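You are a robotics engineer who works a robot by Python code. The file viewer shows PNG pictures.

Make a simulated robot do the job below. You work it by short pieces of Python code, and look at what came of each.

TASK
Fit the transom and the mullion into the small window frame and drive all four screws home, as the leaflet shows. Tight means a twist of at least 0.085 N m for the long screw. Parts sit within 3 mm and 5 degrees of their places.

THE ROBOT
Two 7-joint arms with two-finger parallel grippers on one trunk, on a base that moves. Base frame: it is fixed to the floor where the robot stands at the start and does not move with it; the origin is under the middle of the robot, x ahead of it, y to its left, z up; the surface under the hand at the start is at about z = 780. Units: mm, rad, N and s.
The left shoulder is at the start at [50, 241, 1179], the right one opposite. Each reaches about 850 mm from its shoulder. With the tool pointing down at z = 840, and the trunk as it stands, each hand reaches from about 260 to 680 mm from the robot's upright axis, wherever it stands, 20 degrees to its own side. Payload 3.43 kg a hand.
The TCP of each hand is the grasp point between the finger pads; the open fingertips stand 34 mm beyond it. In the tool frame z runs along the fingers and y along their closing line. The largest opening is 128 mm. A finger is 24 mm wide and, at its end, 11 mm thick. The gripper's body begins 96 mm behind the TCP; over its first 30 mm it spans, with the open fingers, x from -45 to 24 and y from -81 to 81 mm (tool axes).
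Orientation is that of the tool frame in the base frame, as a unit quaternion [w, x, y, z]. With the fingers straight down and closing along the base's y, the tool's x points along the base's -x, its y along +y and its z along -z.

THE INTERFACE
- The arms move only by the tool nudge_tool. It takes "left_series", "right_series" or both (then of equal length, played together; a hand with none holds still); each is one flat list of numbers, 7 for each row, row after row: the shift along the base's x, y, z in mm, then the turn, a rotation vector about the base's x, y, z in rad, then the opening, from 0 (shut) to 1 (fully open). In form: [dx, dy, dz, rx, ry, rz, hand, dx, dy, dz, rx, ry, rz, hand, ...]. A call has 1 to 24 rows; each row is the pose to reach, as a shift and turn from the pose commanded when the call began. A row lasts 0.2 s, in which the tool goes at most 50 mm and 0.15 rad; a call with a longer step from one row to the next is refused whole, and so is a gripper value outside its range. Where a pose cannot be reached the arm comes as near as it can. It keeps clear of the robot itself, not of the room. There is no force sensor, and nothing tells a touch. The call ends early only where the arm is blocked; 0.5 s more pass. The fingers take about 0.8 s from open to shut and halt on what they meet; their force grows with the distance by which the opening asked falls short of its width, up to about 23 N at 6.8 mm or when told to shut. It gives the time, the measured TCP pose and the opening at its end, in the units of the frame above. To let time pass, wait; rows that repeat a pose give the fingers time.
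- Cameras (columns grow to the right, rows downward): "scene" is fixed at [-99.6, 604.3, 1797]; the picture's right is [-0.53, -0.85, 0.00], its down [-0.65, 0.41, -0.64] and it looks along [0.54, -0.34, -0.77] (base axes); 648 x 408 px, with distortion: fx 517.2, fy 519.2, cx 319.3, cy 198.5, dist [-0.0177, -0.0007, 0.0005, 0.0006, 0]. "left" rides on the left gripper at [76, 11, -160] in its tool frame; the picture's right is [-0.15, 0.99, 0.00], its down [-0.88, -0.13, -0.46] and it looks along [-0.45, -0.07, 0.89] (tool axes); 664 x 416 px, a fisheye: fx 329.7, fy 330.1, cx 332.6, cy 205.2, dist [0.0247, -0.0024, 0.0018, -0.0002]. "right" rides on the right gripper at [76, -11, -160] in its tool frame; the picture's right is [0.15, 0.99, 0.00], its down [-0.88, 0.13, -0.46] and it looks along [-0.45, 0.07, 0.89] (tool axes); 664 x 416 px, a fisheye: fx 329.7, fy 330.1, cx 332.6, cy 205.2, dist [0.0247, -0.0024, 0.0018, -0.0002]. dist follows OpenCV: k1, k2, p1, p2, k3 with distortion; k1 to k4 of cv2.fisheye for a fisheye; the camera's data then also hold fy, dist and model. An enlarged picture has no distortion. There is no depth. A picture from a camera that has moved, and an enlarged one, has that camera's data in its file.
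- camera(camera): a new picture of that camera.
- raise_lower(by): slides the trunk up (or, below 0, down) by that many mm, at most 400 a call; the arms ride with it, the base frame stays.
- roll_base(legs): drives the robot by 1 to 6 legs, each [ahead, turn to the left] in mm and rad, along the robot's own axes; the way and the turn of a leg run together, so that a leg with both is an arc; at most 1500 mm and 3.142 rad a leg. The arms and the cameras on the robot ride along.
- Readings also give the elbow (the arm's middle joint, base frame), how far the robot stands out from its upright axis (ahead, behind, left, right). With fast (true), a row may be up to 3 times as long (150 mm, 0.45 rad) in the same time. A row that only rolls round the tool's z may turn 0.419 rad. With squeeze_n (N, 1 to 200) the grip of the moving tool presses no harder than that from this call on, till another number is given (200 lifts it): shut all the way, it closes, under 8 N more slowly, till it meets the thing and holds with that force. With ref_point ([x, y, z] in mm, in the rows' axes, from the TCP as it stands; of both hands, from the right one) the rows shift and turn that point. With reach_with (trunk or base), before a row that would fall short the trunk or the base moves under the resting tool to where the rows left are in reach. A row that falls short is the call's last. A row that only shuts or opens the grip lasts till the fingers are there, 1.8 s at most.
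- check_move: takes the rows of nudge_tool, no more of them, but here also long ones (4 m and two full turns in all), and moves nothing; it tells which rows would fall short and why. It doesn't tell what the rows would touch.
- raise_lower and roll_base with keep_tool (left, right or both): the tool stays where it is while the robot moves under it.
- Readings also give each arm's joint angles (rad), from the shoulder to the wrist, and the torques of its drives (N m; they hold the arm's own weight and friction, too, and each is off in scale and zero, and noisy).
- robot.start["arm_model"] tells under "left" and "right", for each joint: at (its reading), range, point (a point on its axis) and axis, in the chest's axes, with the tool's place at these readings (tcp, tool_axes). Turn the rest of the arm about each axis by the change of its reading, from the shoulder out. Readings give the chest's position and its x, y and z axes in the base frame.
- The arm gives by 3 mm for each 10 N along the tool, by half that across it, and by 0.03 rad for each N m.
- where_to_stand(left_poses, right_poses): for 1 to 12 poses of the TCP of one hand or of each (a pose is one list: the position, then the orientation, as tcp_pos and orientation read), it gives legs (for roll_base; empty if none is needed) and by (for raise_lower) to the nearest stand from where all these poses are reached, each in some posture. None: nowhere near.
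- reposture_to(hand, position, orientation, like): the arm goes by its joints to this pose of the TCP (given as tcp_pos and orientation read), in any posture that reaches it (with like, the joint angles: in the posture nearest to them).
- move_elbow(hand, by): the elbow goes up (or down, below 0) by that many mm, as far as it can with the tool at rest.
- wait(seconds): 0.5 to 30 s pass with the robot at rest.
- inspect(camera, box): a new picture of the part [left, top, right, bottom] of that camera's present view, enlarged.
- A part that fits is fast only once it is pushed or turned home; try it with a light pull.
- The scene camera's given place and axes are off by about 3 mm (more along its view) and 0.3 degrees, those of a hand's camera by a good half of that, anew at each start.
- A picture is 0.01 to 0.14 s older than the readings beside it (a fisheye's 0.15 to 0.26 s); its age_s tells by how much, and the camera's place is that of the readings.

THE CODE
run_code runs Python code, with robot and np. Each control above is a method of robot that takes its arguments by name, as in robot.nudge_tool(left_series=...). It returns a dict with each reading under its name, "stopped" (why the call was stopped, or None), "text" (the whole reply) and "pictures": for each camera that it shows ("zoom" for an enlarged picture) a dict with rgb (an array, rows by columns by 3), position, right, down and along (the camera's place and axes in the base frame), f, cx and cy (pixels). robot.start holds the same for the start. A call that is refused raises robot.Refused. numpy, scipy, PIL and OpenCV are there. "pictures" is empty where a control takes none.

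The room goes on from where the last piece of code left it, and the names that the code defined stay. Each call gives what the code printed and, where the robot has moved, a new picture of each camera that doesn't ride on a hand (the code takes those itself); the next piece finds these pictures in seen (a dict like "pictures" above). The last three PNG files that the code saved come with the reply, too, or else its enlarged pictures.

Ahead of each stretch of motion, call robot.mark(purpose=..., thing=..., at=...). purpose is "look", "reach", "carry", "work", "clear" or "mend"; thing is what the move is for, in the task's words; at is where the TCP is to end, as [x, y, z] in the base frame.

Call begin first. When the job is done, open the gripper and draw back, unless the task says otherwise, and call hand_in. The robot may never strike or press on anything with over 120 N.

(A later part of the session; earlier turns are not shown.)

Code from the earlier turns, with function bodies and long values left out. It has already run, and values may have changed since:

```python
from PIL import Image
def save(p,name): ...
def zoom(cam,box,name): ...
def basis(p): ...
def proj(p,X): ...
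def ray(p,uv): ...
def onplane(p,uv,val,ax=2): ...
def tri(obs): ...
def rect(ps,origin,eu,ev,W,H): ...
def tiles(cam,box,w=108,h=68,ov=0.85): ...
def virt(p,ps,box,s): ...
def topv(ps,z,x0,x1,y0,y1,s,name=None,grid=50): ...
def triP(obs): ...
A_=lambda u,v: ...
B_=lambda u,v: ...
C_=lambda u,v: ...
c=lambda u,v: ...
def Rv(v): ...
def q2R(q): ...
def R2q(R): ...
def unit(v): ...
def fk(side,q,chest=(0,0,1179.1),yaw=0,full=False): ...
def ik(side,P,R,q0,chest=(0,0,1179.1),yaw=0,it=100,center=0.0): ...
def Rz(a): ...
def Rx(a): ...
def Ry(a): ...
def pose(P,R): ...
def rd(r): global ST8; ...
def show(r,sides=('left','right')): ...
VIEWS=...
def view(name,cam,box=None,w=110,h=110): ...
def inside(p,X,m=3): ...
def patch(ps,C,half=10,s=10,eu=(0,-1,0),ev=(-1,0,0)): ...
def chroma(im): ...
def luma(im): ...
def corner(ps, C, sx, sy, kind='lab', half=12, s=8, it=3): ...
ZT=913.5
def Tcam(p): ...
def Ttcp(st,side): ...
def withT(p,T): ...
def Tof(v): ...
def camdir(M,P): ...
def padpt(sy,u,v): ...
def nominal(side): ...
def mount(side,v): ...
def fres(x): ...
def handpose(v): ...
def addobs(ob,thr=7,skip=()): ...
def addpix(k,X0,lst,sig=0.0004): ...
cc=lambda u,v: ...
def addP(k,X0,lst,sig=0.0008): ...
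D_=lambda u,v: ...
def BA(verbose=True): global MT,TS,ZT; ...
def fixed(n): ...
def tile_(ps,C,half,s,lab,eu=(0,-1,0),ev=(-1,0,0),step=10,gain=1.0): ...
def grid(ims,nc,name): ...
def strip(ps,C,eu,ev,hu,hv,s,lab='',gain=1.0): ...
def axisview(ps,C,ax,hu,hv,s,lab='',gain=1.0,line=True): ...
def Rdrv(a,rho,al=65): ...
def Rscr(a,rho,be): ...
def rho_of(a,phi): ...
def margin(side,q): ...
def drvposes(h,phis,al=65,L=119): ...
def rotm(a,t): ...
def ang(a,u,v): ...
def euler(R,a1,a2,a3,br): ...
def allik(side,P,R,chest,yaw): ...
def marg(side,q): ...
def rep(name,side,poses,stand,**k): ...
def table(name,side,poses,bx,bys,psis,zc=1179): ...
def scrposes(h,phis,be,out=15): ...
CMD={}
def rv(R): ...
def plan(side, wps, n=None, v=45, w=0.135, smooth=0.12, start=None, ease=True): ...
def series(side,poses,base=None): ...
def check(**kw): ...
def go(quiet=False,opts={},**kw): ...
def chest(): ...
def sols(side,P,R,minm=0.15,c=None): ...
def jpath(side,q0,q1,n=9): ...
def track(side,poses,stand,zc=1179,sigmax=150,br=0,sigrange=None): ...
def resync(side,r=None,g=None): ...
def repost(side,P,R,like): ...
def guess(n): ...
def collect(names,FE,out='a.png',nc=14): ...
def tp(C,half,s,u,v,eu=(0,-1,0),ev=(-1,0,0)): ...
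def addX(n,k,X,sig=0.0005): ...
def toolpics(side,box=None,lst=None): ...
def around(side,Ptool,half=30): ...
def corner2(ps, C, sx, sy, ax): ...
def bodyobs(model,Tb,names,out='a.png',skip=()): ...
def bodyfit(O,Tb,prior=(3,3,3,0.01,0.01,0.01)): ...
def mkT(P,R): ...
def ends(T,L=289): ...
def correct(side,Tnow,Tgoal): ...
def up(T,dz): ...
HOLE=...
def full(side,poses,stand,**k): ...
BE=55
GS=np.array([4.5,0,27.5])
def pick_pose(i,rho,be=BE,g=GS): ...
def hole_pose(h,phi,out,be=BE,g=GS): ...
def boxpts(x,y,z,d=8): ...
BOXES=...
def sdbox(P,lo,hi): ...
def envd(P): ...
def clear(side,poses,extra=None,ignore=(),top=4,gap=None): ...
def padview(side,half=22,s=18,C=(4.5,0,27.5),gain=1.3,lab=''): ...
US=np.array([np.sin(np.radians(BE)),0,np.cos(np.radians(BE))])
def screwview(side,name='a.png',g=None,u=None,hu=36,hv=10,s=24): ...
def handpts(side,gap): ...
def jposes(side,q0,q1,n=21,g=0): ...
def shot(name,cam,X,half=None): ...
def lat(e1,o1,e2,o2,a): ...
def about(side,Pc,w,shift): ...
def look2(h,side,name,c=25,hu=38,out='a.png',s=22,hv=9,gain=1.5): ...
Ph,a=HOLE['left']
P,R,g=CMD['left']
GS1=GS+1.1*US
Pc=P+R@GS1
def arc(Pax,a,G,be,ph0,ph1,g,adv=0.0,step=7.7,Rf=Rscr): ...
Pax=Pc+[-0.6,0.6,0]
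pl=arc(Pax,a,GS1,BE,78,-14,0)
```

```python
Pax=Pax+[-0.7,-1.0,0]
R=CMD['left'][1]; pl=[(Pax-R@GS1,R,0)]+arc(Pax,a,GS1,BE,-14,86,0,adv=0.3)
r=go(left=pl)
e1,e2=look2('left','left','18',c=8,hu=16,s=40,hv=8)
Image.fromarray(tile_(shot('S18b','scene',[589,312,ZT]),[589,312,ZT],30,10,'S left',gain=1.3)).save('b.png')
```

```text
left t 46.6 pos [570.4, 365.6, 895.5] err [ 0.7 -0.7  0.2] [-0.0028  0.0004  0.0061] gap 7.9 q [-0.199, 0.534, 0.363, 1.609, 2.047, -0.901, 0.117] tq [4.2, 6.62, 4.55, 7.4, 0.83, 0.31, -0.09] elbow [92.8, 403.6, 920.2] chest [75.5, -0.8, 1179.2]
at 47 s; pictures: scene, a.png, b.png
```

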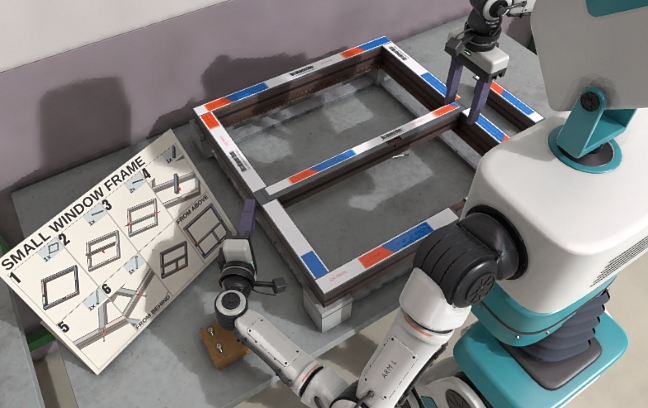

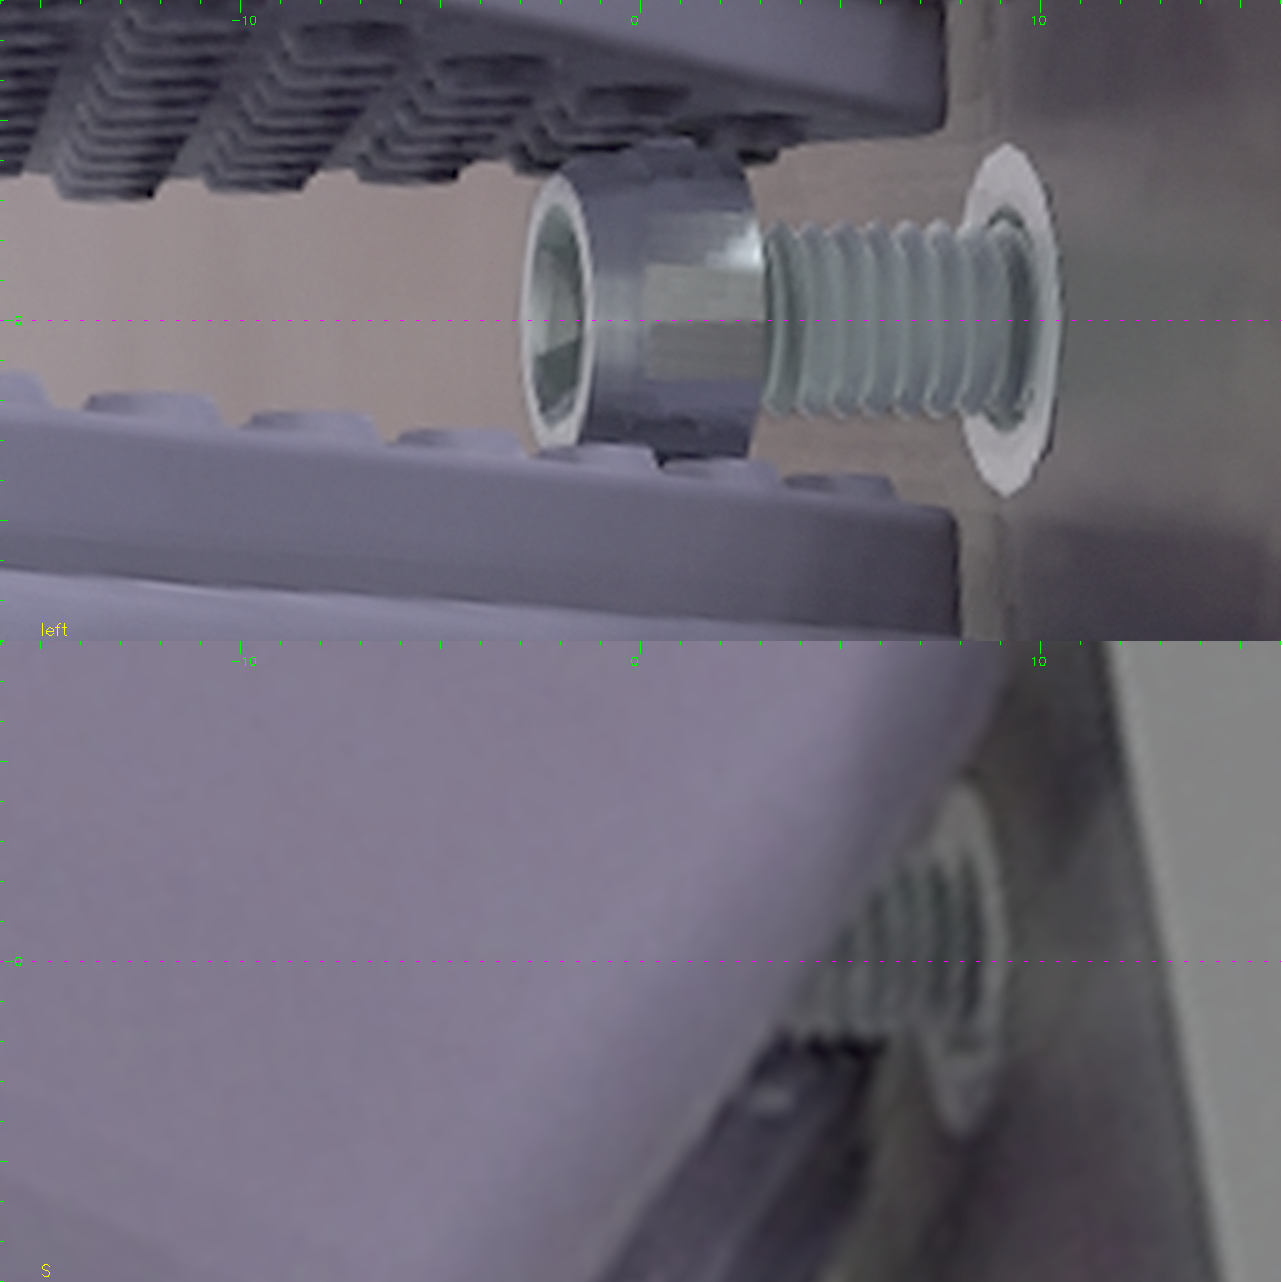

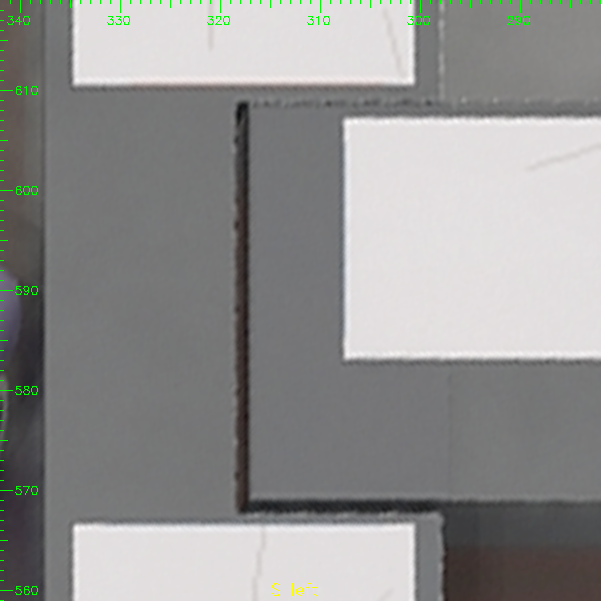

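```python
for k in ('railF','railL','railR','railB','transom'):
    lo,hi=BOXES[k]; BOXES[k]=([lo[0],lo[1]-1.2,lo[2]],[hi[0],hi[1]-1.2,hi[2]])
GE=np.array([12,0,28.5])  # where the screw's axis leaves the pad
BE2=68
def at_(Pax,a,G,be,ph,g,Rf=Rscr): R=Rf(a,rho_of(a,ph),be); return (Pax-R@G,R,g)
for ph in (-30,-25,-20,70,75,80,85): print(ph,end=' '); clear('left',[at_(Ph-3*a,a,GE,BE2,ph,18/128)],top=3)
seq=[at_(Ph-4*a,a,GE,BE2,ph,0.1) for ph in (70,40,10,-10,-22,-10,10,40,76,40,10,-22,10,40,76)]; check(left=seq)
```

```text
-30 [((-4.1, 0), ('body', 'leaflet')), ((0.9, 0), ('finger', 'railL')), ((8.9, 0), ('wrist', 'leaflet'))]
-25 [((0.9, 0), ('finger', 'railL')), ((8.9, 0), ('body', 'leaflet')), ((28.0, 0), ('wrist', 'leaflet'))]
-20 [((0.9, 0), ('finger', 'railL')), ((18.8, 0), ('body', 'leaflet')), ((40.9, 0), ('finger', 'transom'))]
70 [((0.9, 0), ('finger', 'railL')), ((21.2, 0), ('cam', 'railL')), ((33.3, 0), ('cam', 'railF'))]
75 [((0.9, 0), ('finger', 'railL')), ((4.0, 0), ('cam', 'railL')), ((17.3, 0), ('cam', 'railF'))]
80 [((-11.4, 0), ('cam', 'railL')), ((0.9, 0), ('finger', 'railL')), ((5.7, 0), ('cam', 'railF'))]
85 [((-14.9, 0), ('cam', 'railL')), ((0.9, 0), ('finger', 'railL')), ((2.9, 0), ('cam', 'railF'))]
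left hand would fall short: row 9 (row 9: the arm can't take that pose from this posture; short by 7.0 mm and 0.314 rad; another posture of the arm reaches the last pose; with reach_with the robot looks for a place from which the rows are in reach)
at 47 s; pictures: scene
```

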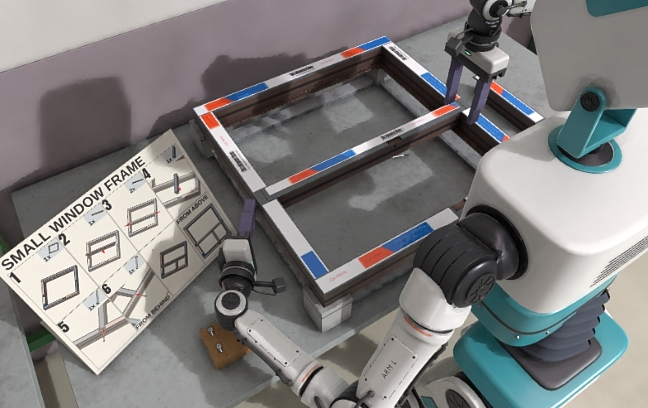

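```python
GE=np.array([12,0,30.]); FACE=np.array([589.6,336.0,893.9])
def ease(n): 
    sp=np.ones(n); sp[0]=0.6; sp[-1]=0.5; return np.cumsum(sp)/sp.sum()
def fstroke(side,face,a,D,be,ph0,ph1,adv,nb=7,nf=11,gap=17,G=None,Dprev=None):
    G=GE if G is None else G; P,R,_=CMD[side]; o=gap/128; rows=[(P,R,o)]
    for s in ease(nb): rows.append(at_(face-a*(D+1.5*np.sin(np.pi*s)),a,G,be,ph1+(ph0-ph1)*s,o))
    rows.append(rows[-1][:2]+(0,))
    for s in ease(nf): rows.append(at_(face-a*(D-adv*s),a,G,be,ph0+(ph1-ph0)*s,0))
    return rows
pl=fstroke('left',FACE,a,5.0,55,-16,86,0.4); clear('left',pl,top=3); check(left=pl)
r=go(left=pl,opts=dict(fast=True))
e1,e2=look2('left','left','19',c=8,hu=16,s=40,hv=8)
Image.fromarray(tile_(shot('S19b','scene',[589,312,ZT]),[589,312,ZT],30,10,'S left',gain=1.3)).save('b.png')
```

```text
[((-0.8, 0), ('finger', 'railL')), ((13.8, 7), ('body', 'leaflet')), ((18.7, 0), ('cam', 'postFL'))]
every row is in reach
left t 51.6 pos [571.6, 368.7, 895.4] err [-0.3  1.1  0.3] [-0.0011 -0.0034 -0.0028] gap 7.9 q [-0.197, 0.557, 0.346, 1.599, 2.077, -0.892, 0.099] tq [4.64, 5.91, 4.69, 6.52, 0.74, 0.11, -0.17] elbow [91.9, 410.5, 920.3] chest [74.2, -1.1, 1177.9]
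at 52 s; pictures: scene, a.png, b.png
```

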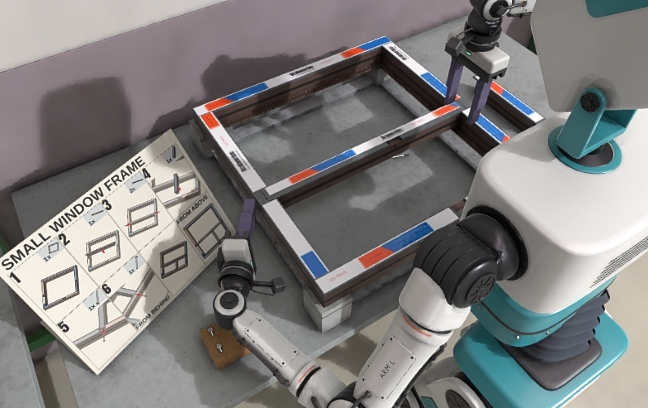

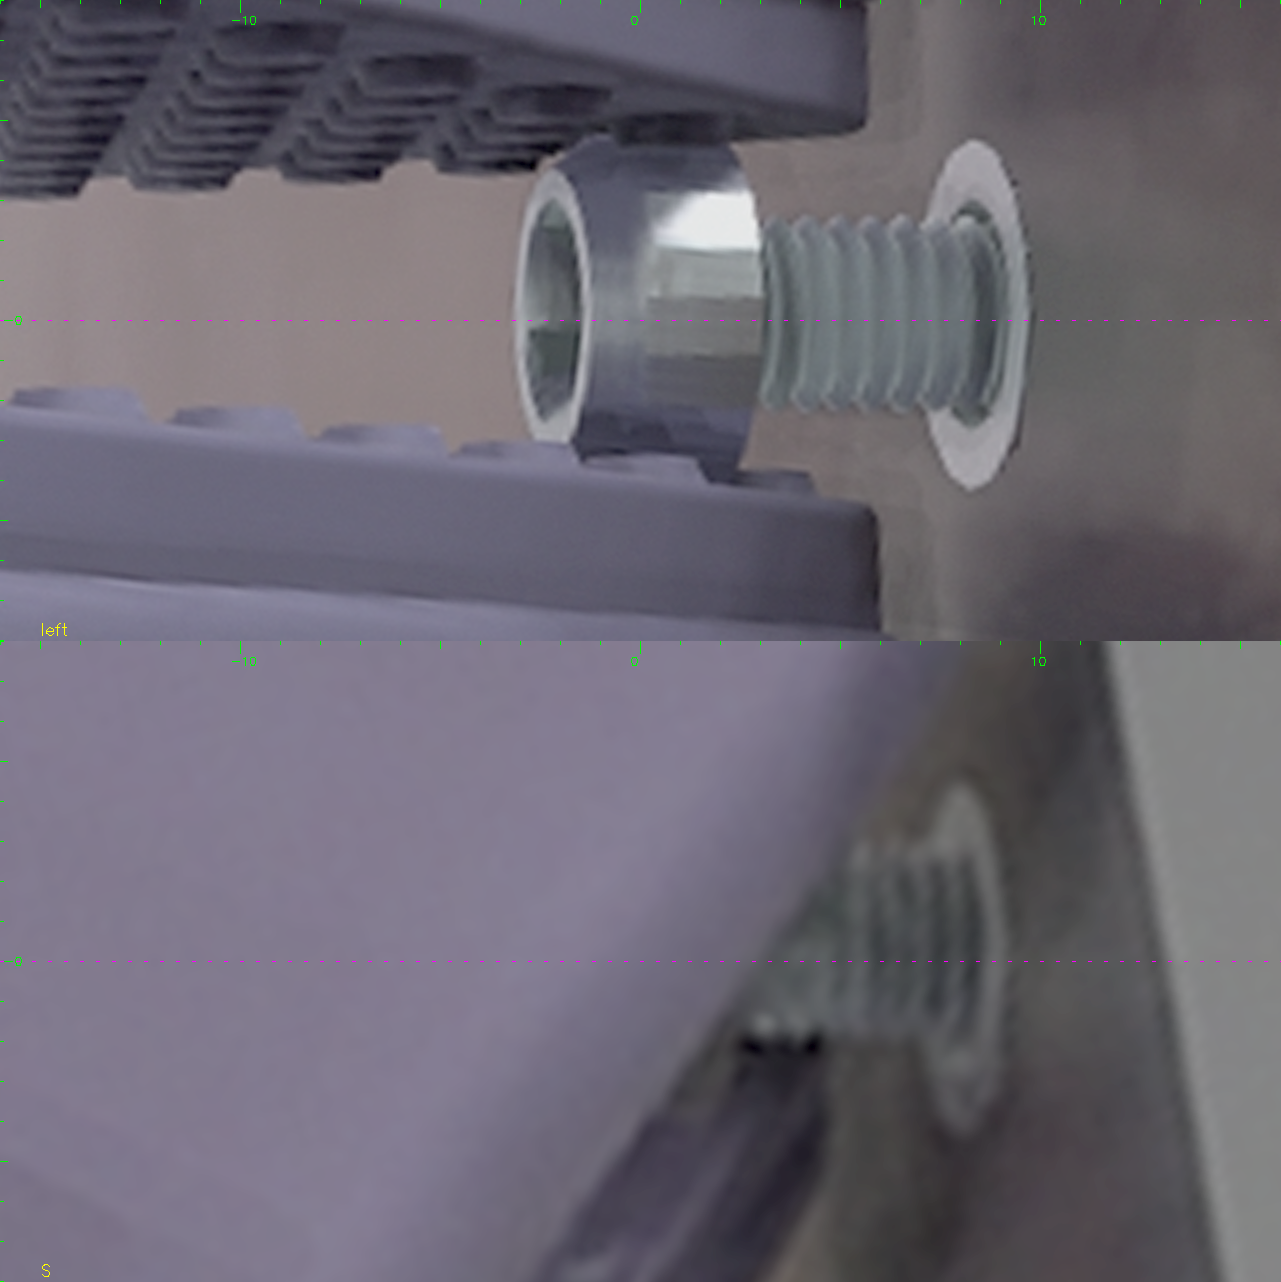

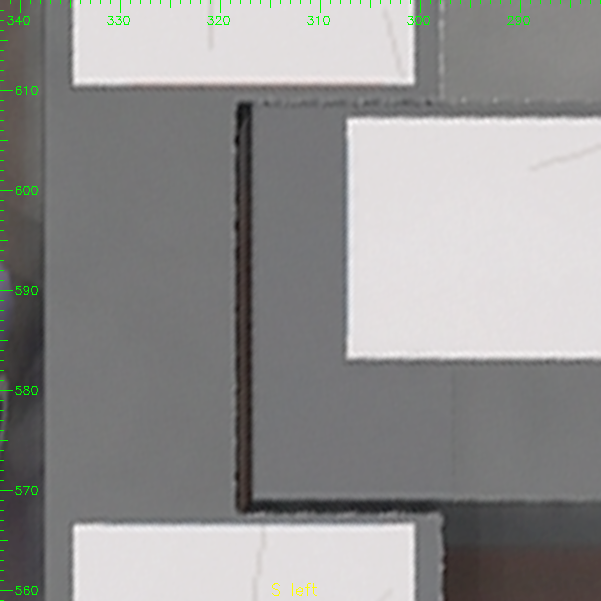

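```python
def small(h,side,name,gain=1.5):
    Ph,a=HOLE[h]; psl=shot(side[0].upper()+name,side,[Ph-5*a],half=30); return axisview(psl,Ph-5*a,a,9,6,36,name,gain)[0]
ims=[]
for i,D in enumerate((4.5,4.0,3.6,3.4,3.3)):
    r=go(left=fstroke('left',FACE,a,D,55,-16,86,0.3),opts=dict(fast=True)); ims.append(small('left','left','20%d'%i))
    if r['stopped']: break
grid(ims,3,'a.png')
Image.fromarray(tile_(shot('S20b','scene',[589,312,ZT]),[589,312,ZT],30,10,'S left',gain=1.3)).save('b.png')
```

```text
left t 57.5 pos [572.0, 367.9, 894.2] err [ 0.1  0.7 -0.9] [ 0.002   0.003  -0.0004] gap 7.9 q [-0.204, 0.576, 0.33, 1.599, 2.094, -0.874, 0.098] tq [4.63, 6.78, 4.28, 6.77, 0.84, -0.18, -0.21] elbow [92.0, 417.8, 923.7] chest [75.0, 0.4, 1180.6]
left t 63.1 pos [571.5, 366.9, 896.2] err [-0.4  0.2  1.1] [-0.0018 -0.0053 -0.0034] gap 8.0 q [-0.208, 0.583, 0.321, 1.599, 2.119, -0.864, 0.079] tq [4.92, 7.19, 5.54, 7.49, 0.99, 0.73, -0.06] elbow [93.1, 418.8, 923.7] chest [76.6, -0.5, 1179.5]
left t 68.9 pos [571.7, 366.6, 896.2] err [-0.2  0.3  1.1] [-0.0029  0.0003  0.0023] gap 7.9 q [-0.222, 0.607, 0.302, 1.611, 2.145, -0.833, 0.077] tq [4.69, 6.74, 4.63, 8.03, 0.93, -0.15, -0.07] elbow [89.0, 423.8, 928.0] chest [75.5, 0.4, 1176.8]
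left t 74.1 pos [570.9, 366.1, 896.1] err [-1. -0.  1.] [-0.003   0.0035  0.003 ] gap 7.8 q [-0.23, 0.625, 0.291, 1.613, 2.166, -0.82, 0.07] tq [4.33, 6.25, 4.63, 6.48, 0.57, -0.1, -0.17] elbow [88.2, 428.0, 930.2] chest [76.0, 0.1, 1178.1]
left t 79.5 pos [571.1, 366.0, 896.1] err [-0.8 -0.   1. ] [0.0015 0.0043 0.0047] gap 7.8 q [-0.236, 0.635, 0.279, 1.614, 2.187, -0.803, 0.054] tq [3.75, 6.76, 4.48, 6.88, 0.49, 0.12, -0.12] elbow [89.1, 428.8, 932.4] chest [75.9, 0.1, 1178.4]
at 79 s; pictures: scene, a.png, b.png
```

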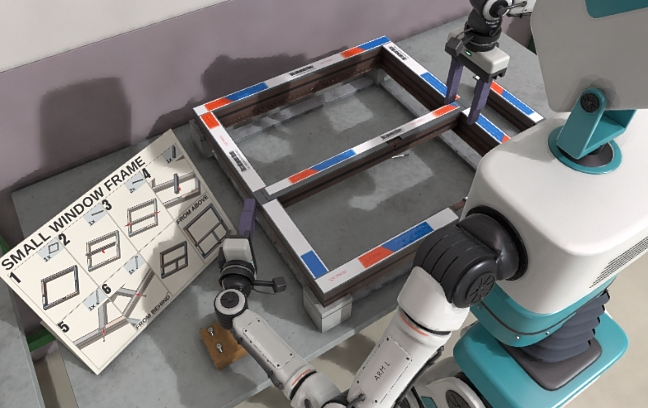

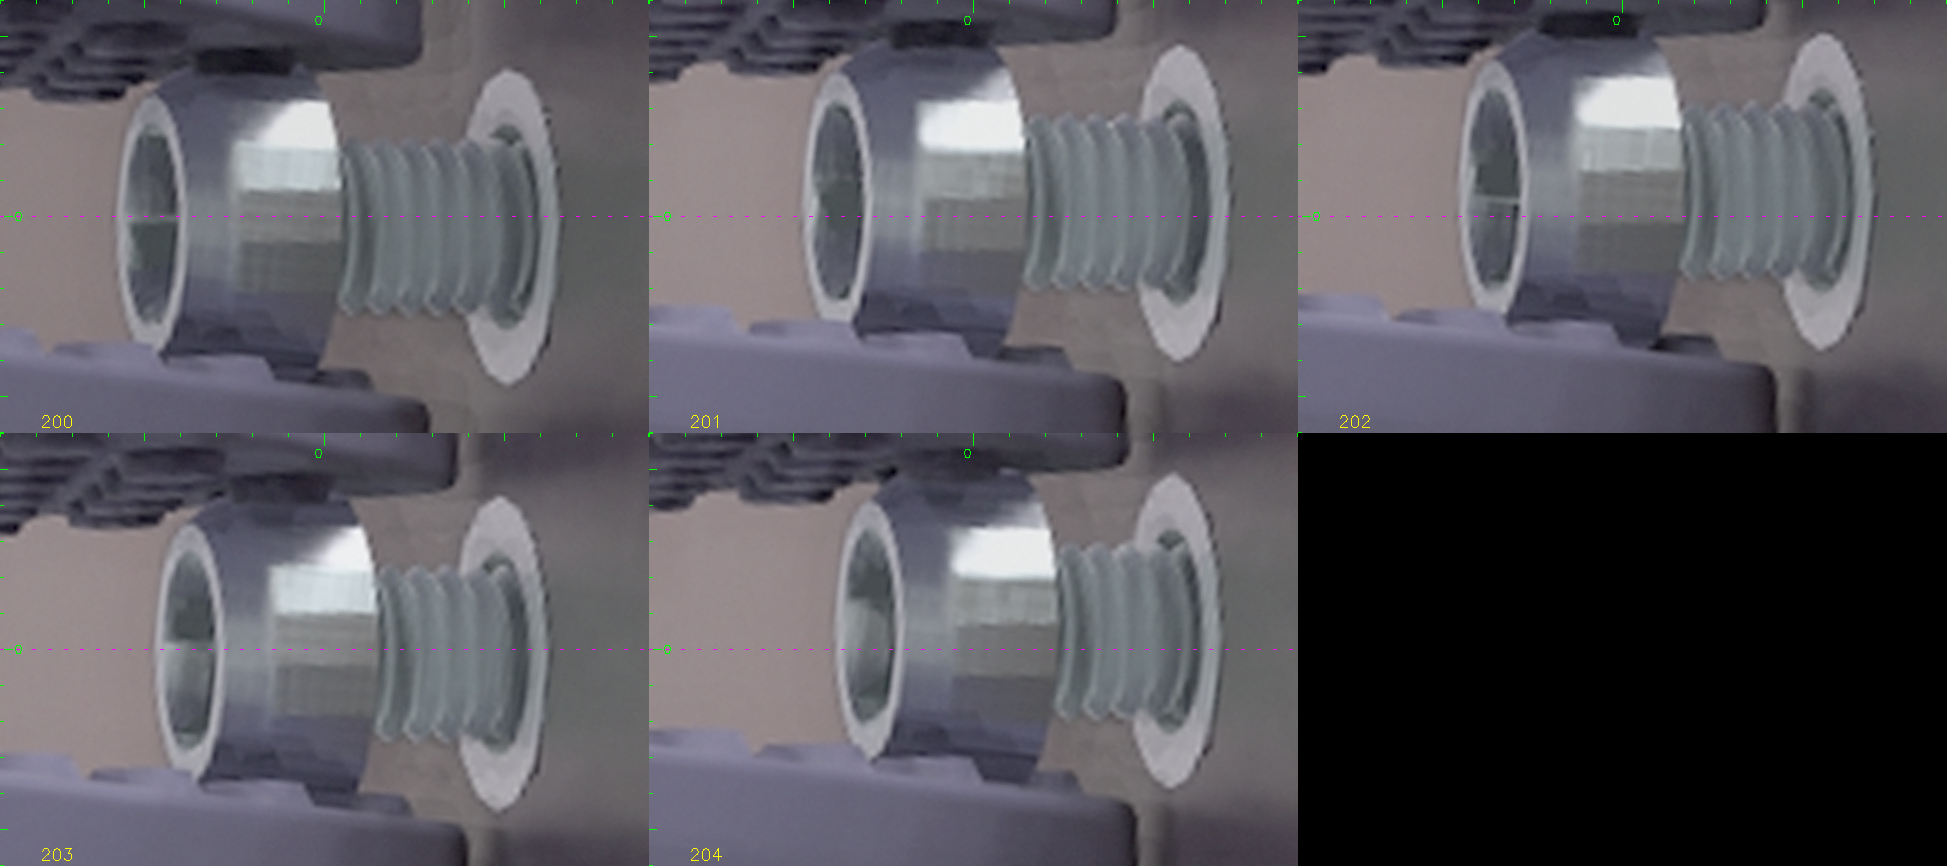

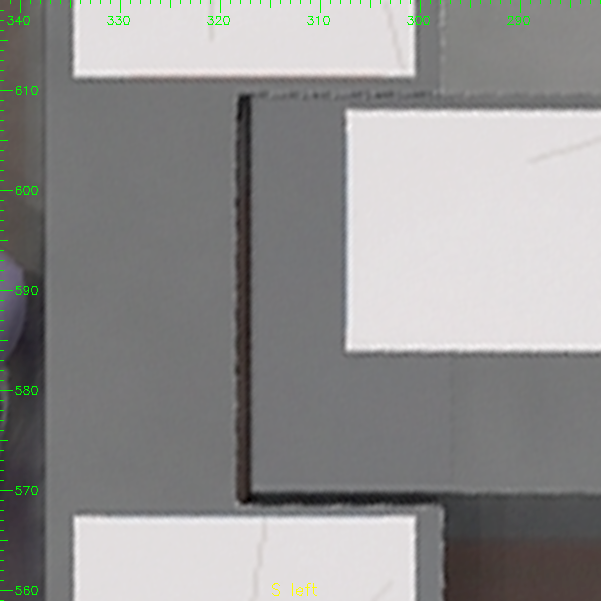

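```python
HOLE['left'][0][0]+=0.8; FACE=np.array([589.6,336.0,893.6]); ims=[]
for i,D in enumerate((3.2,3.2,3.2,3.1,3.1,3.1)):
    r=go(left=fstroke('left',FACE,a,D,55,-16,86,0.2),opts=dict(fast=True)); ims.append(small('left','left','21%d'%i))
    if r['stopped'] or r['left_finger_gap']<6.5: break
grid(ims,3,'a.png')
Image.fromarray(tile_(shot('S21b','scene',[589,312,ZT]),[589,312,ZT],30,10,'S left',gain=1.3)).save('b.png')
```

```text
left t 84.7 pos [571.2, 366.1, 896.0] err [-0.7  0.1  1.2] [0.0003 0.0005 0.0048] gap 7.9 q [-0.234, 0.635, 0.276, 1.606, 2.196, -0.808, 0.042] tq [3.76, 6.28, 4.88, 7.27, 0.7, -0.27, -0.12] elbow [87.4, 429.8, 937.0] chest [75.5, 0.5, 1180.6]
left t 90.0 pos [571.2, 366.0, 896.0] err [-0.7 -0.   1.2] [-0.0009  0.0029  0.0073] gap 7.9 q [-0.241, 0.653, 0.264, 1.611, 2.218, -0.787, 0.033] tq [4.44, 6.56, 4.06, 6.97, 0.63, -0.59, -0.12] elbow [84.6, 434.1, 938.5] chest [74.9, -0.5, 1179.4]
left t 95.6 pos [570.7, 366.2, 895.8] err [-1.2  0.2  1. ] [-0.0003 -0.0015  0.0029] gap 7.9 q [-0.243, 0.665, 0.251, 1.607, 2.244, -0.78, 0.016] tq [3.75, 6.75, 4.76, 7.07, 0.6, -0.34, -0.11] elbow [86.1, 433.0, 941.9] chest [75.1, -0.5, 1179.2]
left t 100.7 pos [570.2, 366.1, 895.9] err [-1.7  0.2  1.1] [ 0.0016 -0.0021  0.0047] gap 7.9 q [-0.255, 0.686, 0.241, 1.618, 2.271, -0.759, 0.007] tq [3.91, 6.95, 4.38, 6.73, 0.35, -0.25, -0.11] elbow [86.5, 442.9, 941.0] chest [75.5, -0.1, 1177.2]
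left t 106.0 pos [570.4, 366.2, 895.8] err [-1.5  0.3  1. ] [-0.0009 -0.0034  0.0035] gap 7.9 q [-0.255, 0.693, 0.234, 1.613, 2.286, -0.759, -0.003] tq [4.16, 6.3, 4.25, 6.85, 0.59, -1.11, -0.16] elbow [83.5, 443.0, 945.3] chest [75.7, -0.1, 1177.2]
left t 111.1 pos [570.6, 366.2, 896.0] err [-1.3  0.3  1.2] [0.0002 0.0004 0.001 ] gap 7.9 q [-0.253, 0.703, 0.222, 1.607, 2.3, -0.754, -0.012] tq [4.55, 6.11, 4.49, 7.01, 0.7, -0.55, -0.15] elbow [85.8, 446.6, 947.6] chest [75.5, 1.0, 1180.4]
at 111 s; pictures: scene, a.png, b.png
```

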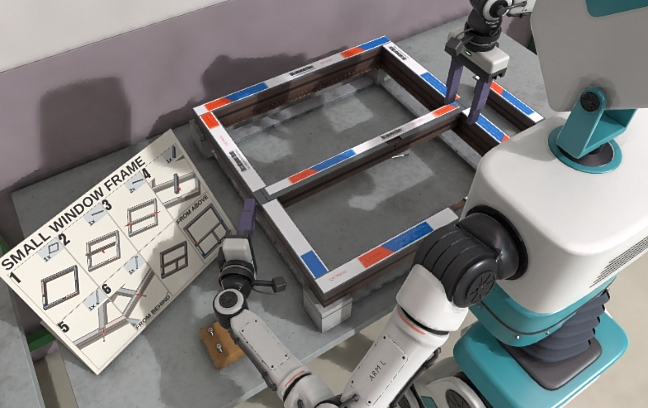

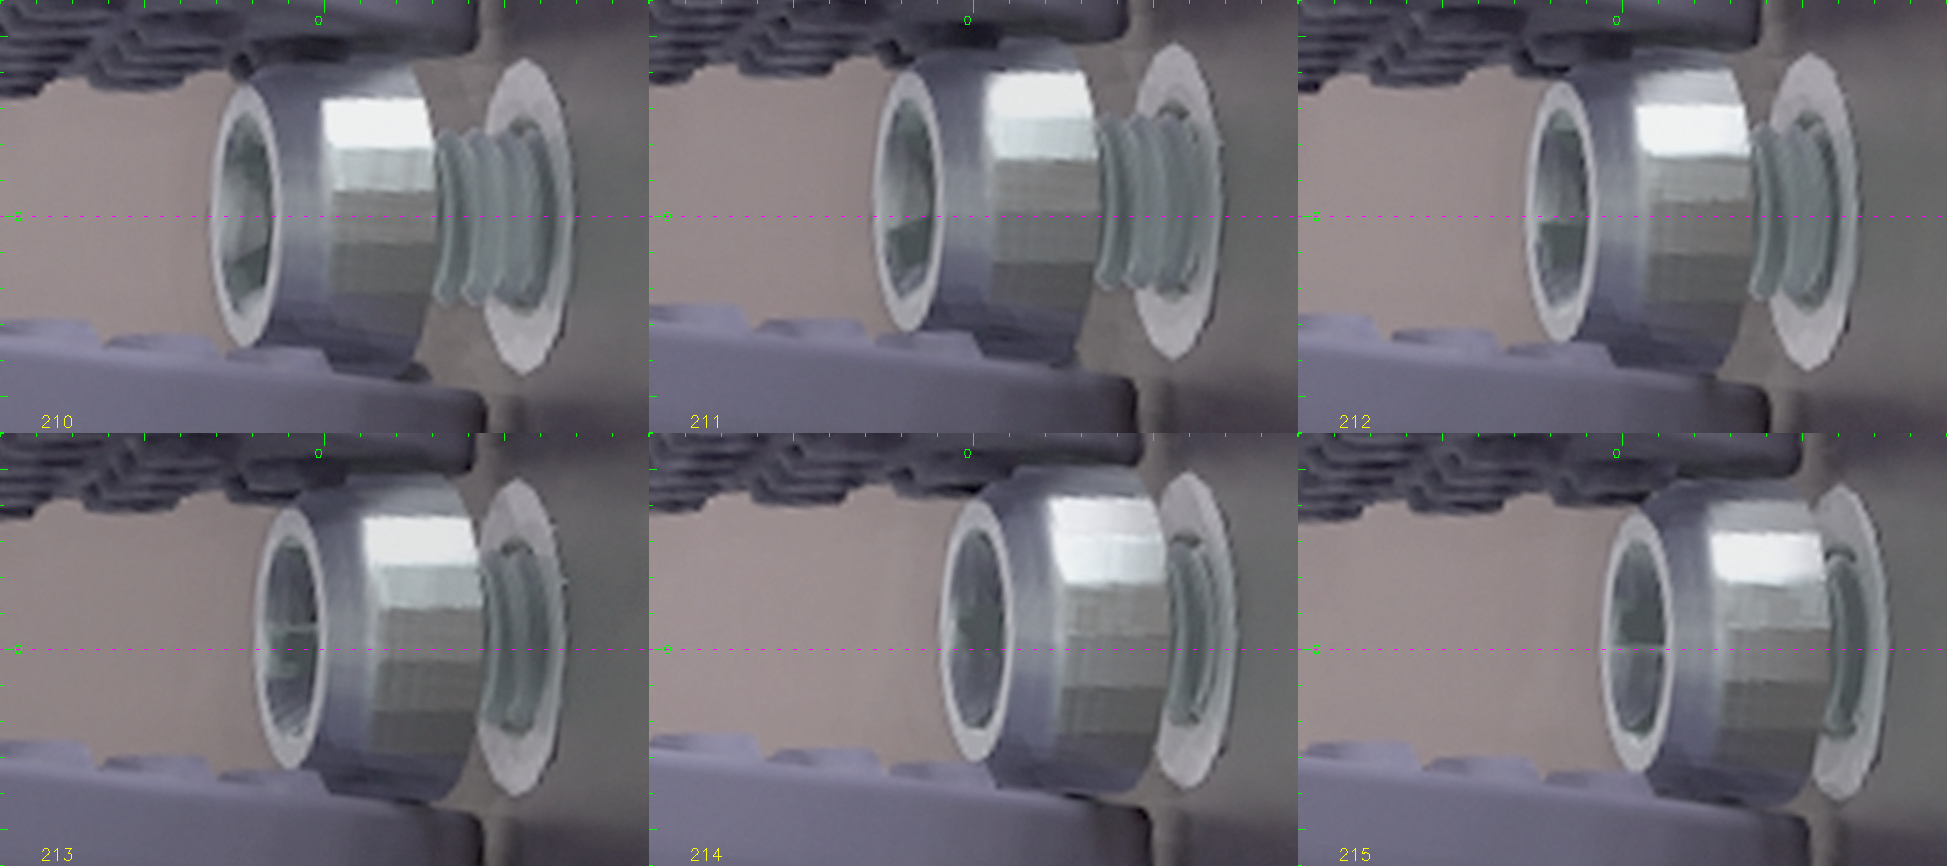

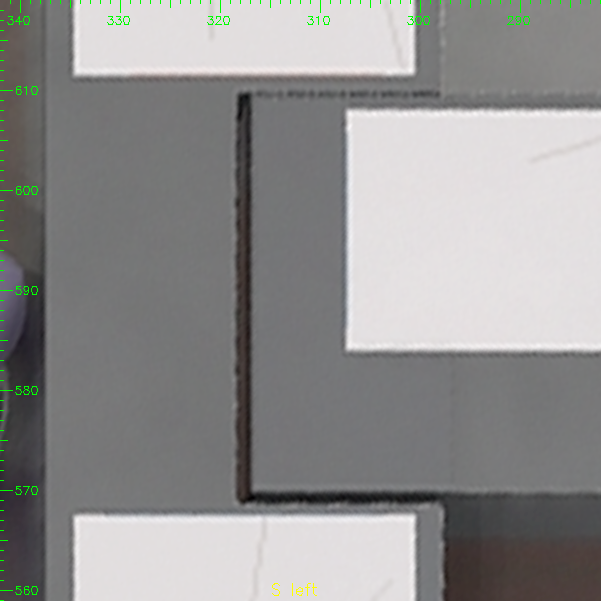

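```python
ims=[]
for i,D in enumerate((3.1,3.1)):
    r=go(left=fstroke('left',FACE,a,D,55,-16,86,0.1),opts=dict(fast=True)); ims.append(small('left','left','22%d'%i))
    if r['stopped'] or r['left_finger_gap']<6.5: break
grid(ims,3,'a.png')
Image.fromarray(tile_(shot('S22b','scene',[589,312,ZT]),[589,312,ZT],30,10,'S left',gain=1.3)).save('b.png')
```

```text
left t 116.5 pos [570.2, 366.1, 895.9] err [-1.7  0.1  1.1] [ 0.0024 -0.0002  0.0091] gap 7.8 q [-0.26, 0.702, 0.223, 1.616, 2.304, -0.742, -0.016] tq [4.13, 6.66, 4.74, 6.58, 0.43, -0.6, -0.14] elbow [85.8, 443.9, 948.0] chest [75.5, 1.0, 1179.9]
left t 121.8 pos [570.6, 366.2, 895.8] err [-1.3  0.2  1. ] [-0.0034  0.0016  0.0074] gap 7.7 q [-0.258, 0.705, 0.218, 1.609, 2.316, -0.744, -0.024] tq [4.34, 7.37, 5.57, 6.9, 0.71, -0.53, -0.06] elbow [87.1, 444.4, 945.6] chest [75.9, 0.8, 1180.7]
at 122 s; pictures: scene, a.png, b.png
```

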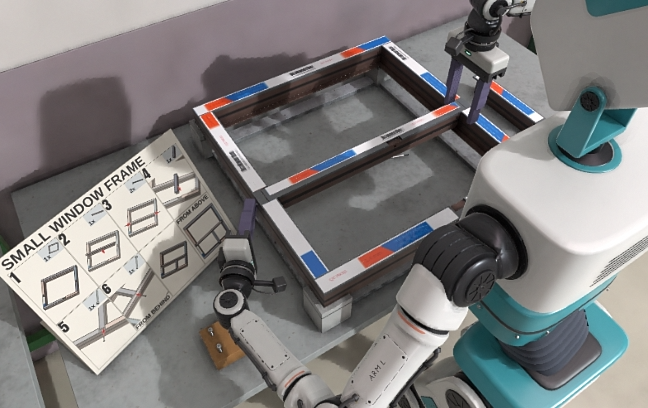

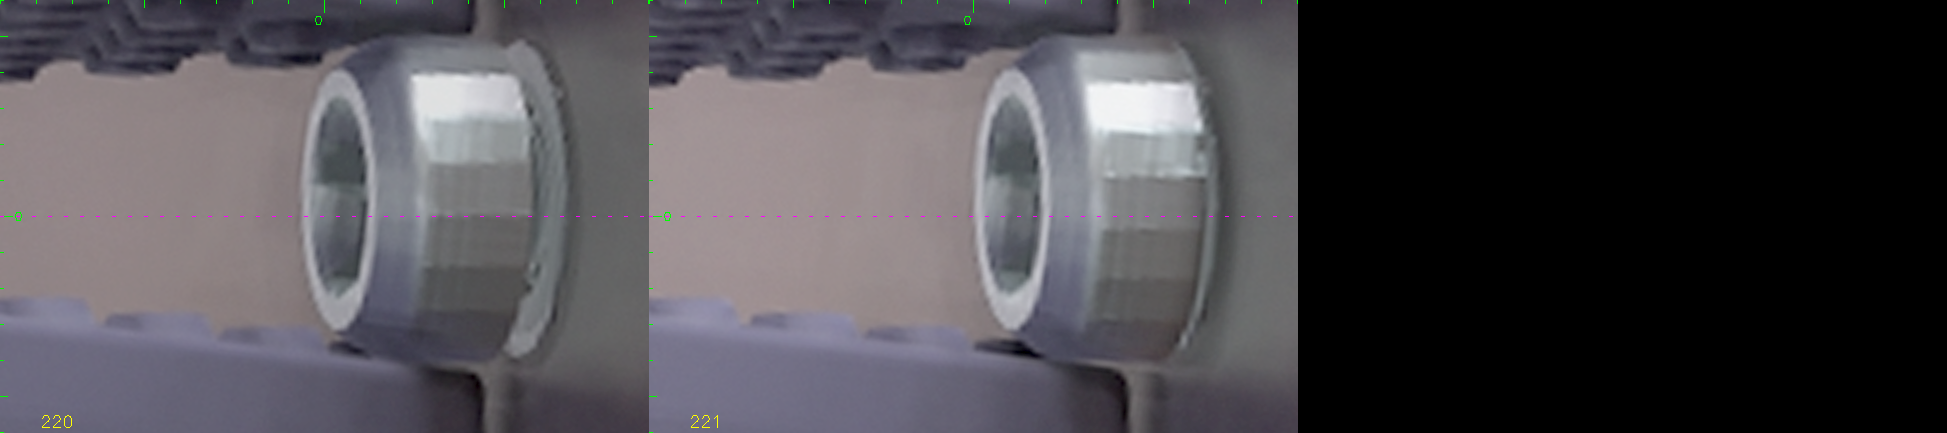

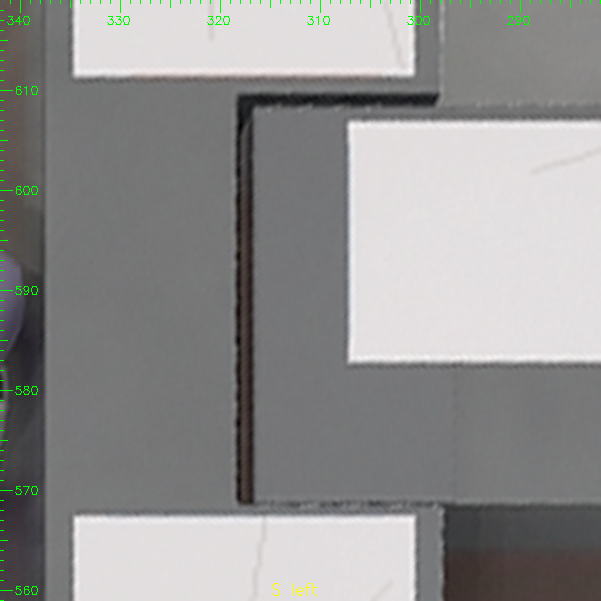

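```python
im0=ims[-1]
r=go(left=fstroke('left',FACE,a,3.1,55,-16,86,0.0),opts=dict(fast=True)); grid([im0,small('left','left','230')],3,'a.png')
grid([tile_(shot('S23b','scene',[589,312,ZT]),[589,312,ZT],30,10,'S left',gain=1.3),tile_(shot('S23c','scene',[589,-255,ZT]),[589,-255,ZT],30,10,'S right',gain=1.3)],2,'b.png')
```

```text
left t 127.0 pos [570.7, 366.1, 895.8] err [-1.2 -0.   1. ] [-0.0046 -0.0022  0.0075] gap 7.5 q [-0.26, 0.712, 0.213, 1.609, 2.328, -0.738, -0.033] tq [4.11, 6.59, 4.74, 6.87, 0.57, -0.6, -0.13] elbow [84.7, 450.7, 949.6] chest [74.8, 0.3, 1178.3]
at 127 s; pictures: scene, a.png, b.png
```

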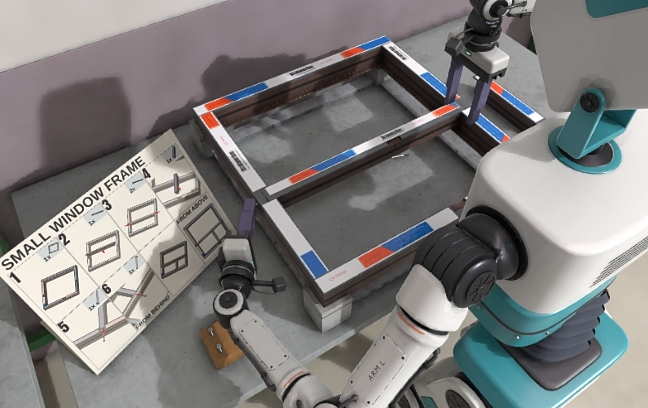

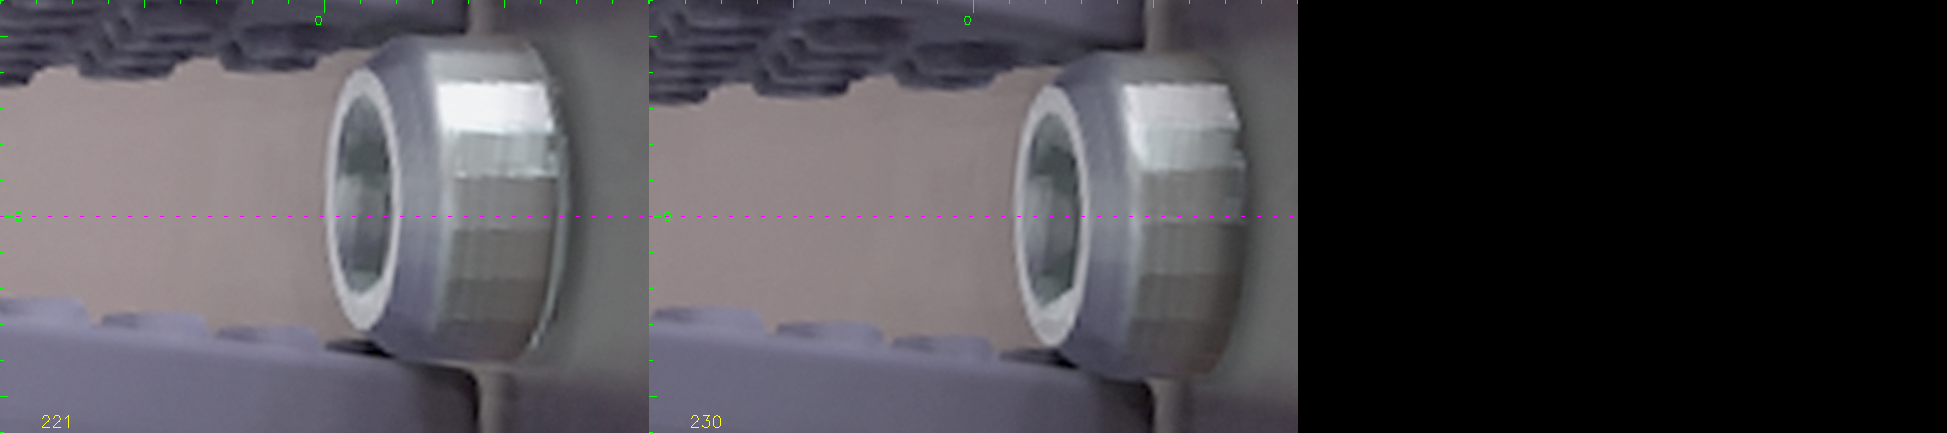

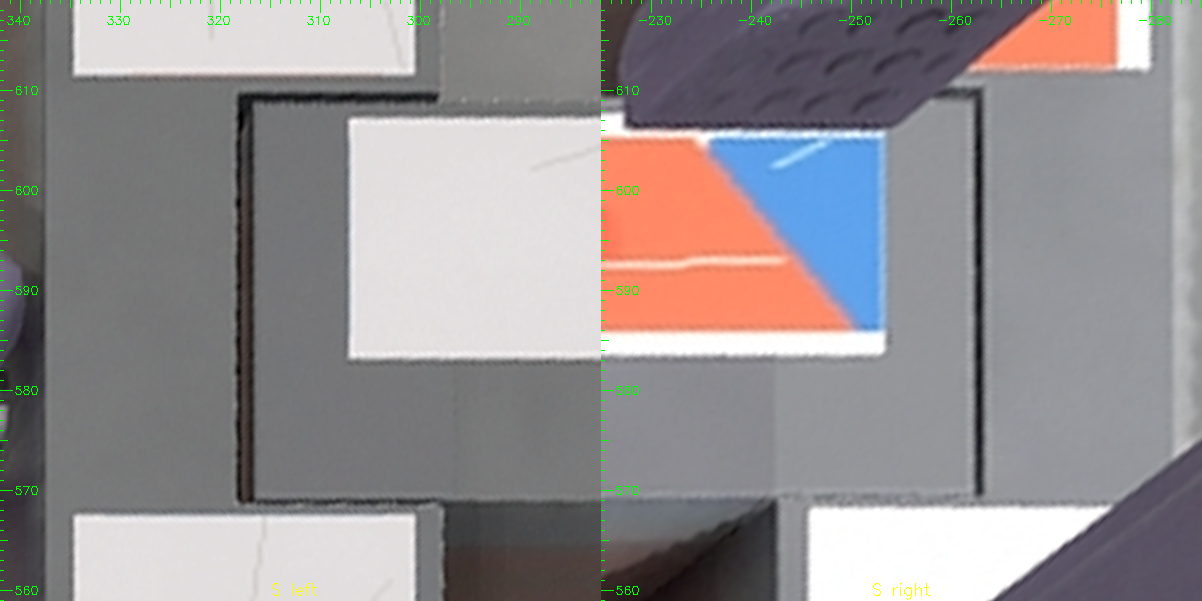

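```python
ptip=onplane(withT(VIEWS['S4']['p'],TS),proj(withT(VIEWS['S4']['p'],TS),np.array([599.8,-117,795.])),783.5); print(ptip)
hang=onplane(withT(VIEWS['R4']['p'],VIEWS['R4']['T']),proj(withT(VIEWS['R4']['p'],VIEWS['R4']['T']),np.array([665,56,795.])),812.5); print(hang)
dtip=ptip; du=unit(dtip-np.array([hang[0]-1.5,hang[1],798.7])); Cc=dtip-100*du; print(du)
ims=[axisview(fixed(n),Cc,du,110,22,8,n,1.4) for n in ('S4','R4')]; print([i[1] for i in ims]); grid([i[0] for i in ims],1,'a.png')
```

```text
[ 607.8745 -125.3075  783.5   ]
[660.3571  58.4904 812.5   ]
[-0.2664 -0.9606 -0.0794]
[array([-0.6987,  0.2493, -0.6706]), array([-0.9224,  0.278 , -0.2681])]
at 127 s; pictures: a.png
```

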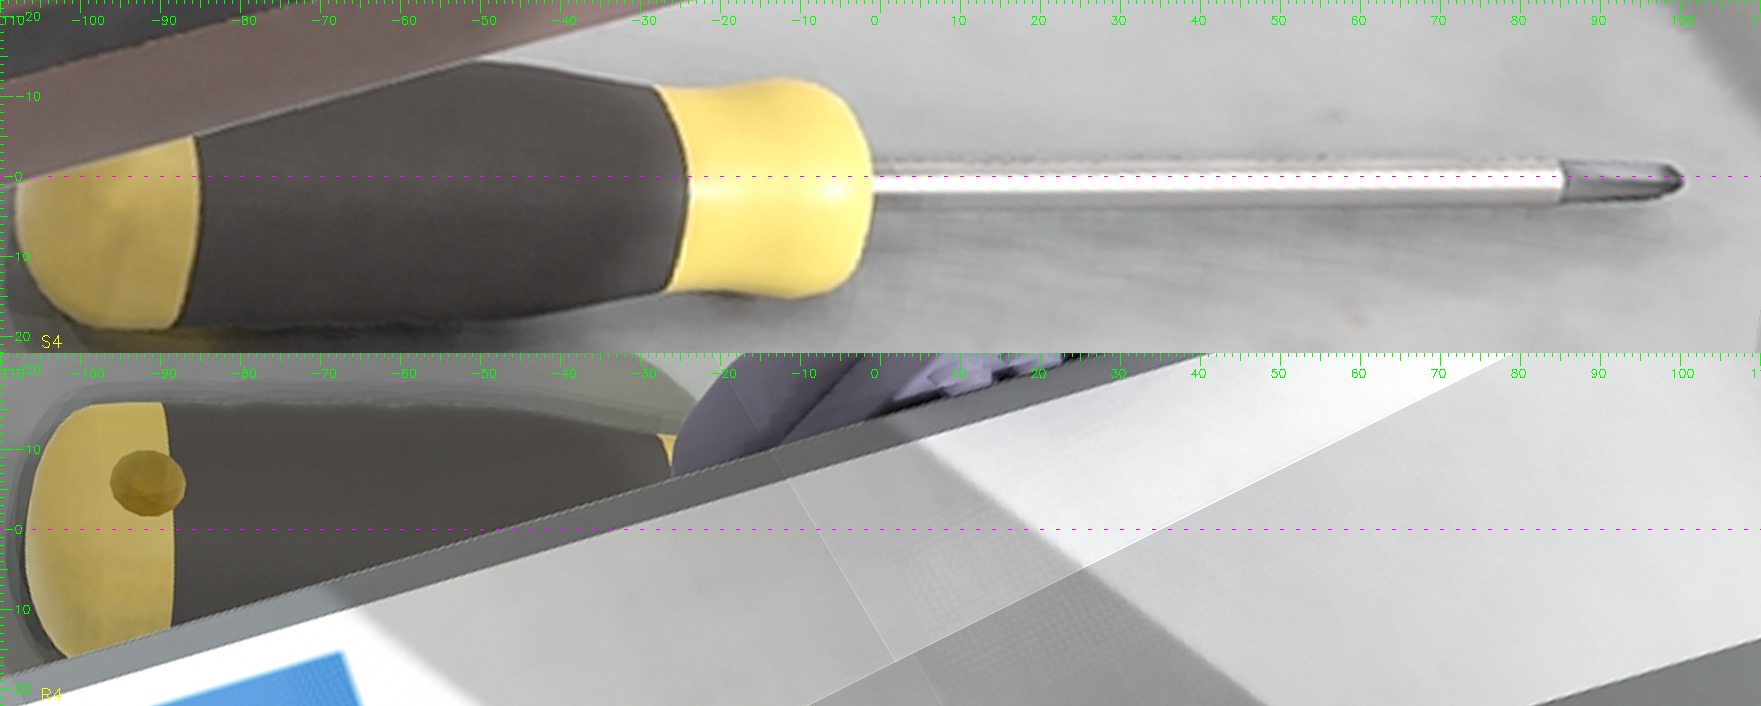

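```python
for k in ('railF','railL','railR','railB','transom'):
    lo,hi=BOXES[k]; BOXES[k]=([lo[0]+0.8,lo[1],lo[2]],[hi[0]+0.8,hi[1],hi[2]])
dg=dtip-162*du+np.array([-0.46,0.13,-1.5]); uh=unit([du[0],du[1],0]); side_=np.cross([0,0,1],uh); print(dg,side_)
zt_=Rv(uh*np.radians(-3.5))@np.array([0,0,-1.]); print(zt_)
RL2=np.array([uh,np.cross(zt_,uh),zt_]).T
tipc=dg+2.5*side_; tipc[2]=783.0; PL2=tipc-34*zt_; print(PL2)
clear('left',[(PL2-h*zt_,RL2,42/128) for h in (0,20,50,80,110,140)],top=5)
P,R,_=CMD['left']; o=20/128
pl=[(P,R,o)]+plan('left',[(P-25*R[:,2]+[0,8,4],R,o),(np.array([575,370,1000]),Rv(rv(RL2@R.T)*0.4)@R,42/128),(np.array([640,110,1000]),Rv(rv(RL2@R.T)*0.95)@R,42/128),(PL2-140*zt_,RL2,42/128)],start=(P,R,o),n=18,smooth=0.06)
clear('left',pl[2:],top=5); check(left=pl+[(PL2,RL2,42/128)]);
```

```text
[650.5789  30.4349 794.8691] [ 0.9636 -0.2673  0.    ]
[-0.0588  0.0163 -0.9981]
[654.988   29.2119 816.9366]
[((1.0, 0), ('finger', 'table')), ((6.8, 1), ('finger', 'transom')), ((7.8, 0), ('body', 'transom')), ((37.9, 0), ('neck', 'transom')), ((56.2, 0), ('cam', 'transom'))]
[((17.7, 2), ('finger', 'railL')), ((22.4, 16), ('finger', 'transom')), ((47.6, 0), ('body', 'scr1')), ((51.4, 0), ('cam', 'railL')), ((53.1, 0), ('cam', 'postFL'))]
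every row is in reach
at 127 s; pictures: scene
```

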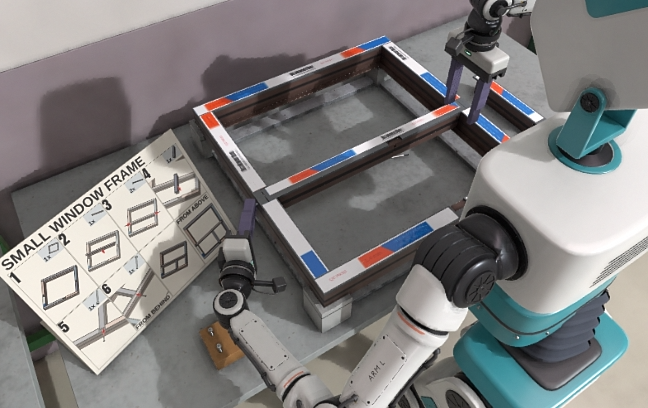

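```python
Ph,a=HOLE['left']
Image.fromarray(strip(fixed('L230'),Ph-3.0*a,(1,0,0),(0,0,-1),8,8,40,'head',1.5)).save('b.png')
robot.mark(purpose='reach',thing='screwdriver',at=[float(v) for v in PL2])
r=go(left=pl)
view('L24','left',[230,60,440,290],w=110,h=110); guess('L24'); save(VIEWS['L24']['p'],'l.png')
im,ev=axisview(fixed('L24'),dg+62*du,du,110,40,8,'L24',1.4); Image.fromarray(im).save('a.png'); print(ev)
```

```text
left t 133.0 pos [662.2, 26.0, 958.2] err [-1.  -0.9  1.5] [-0.001   0.0004  0.0024] gap 41.6 q [1.48, -0.096, -1.194, 0.621, 1.225, -1.772, 1.979] tq [13.53, -0.08, 4.59, 3.06, -0.1, -0.05, -0.11] elbow [431.4, 192.5, 1157.6] chest [75.3, -0.5, 1177.7]
[-0.9638  0.2651  0.0271]
at 133 s; pictures: scene, b.png, l.png, a.png
```

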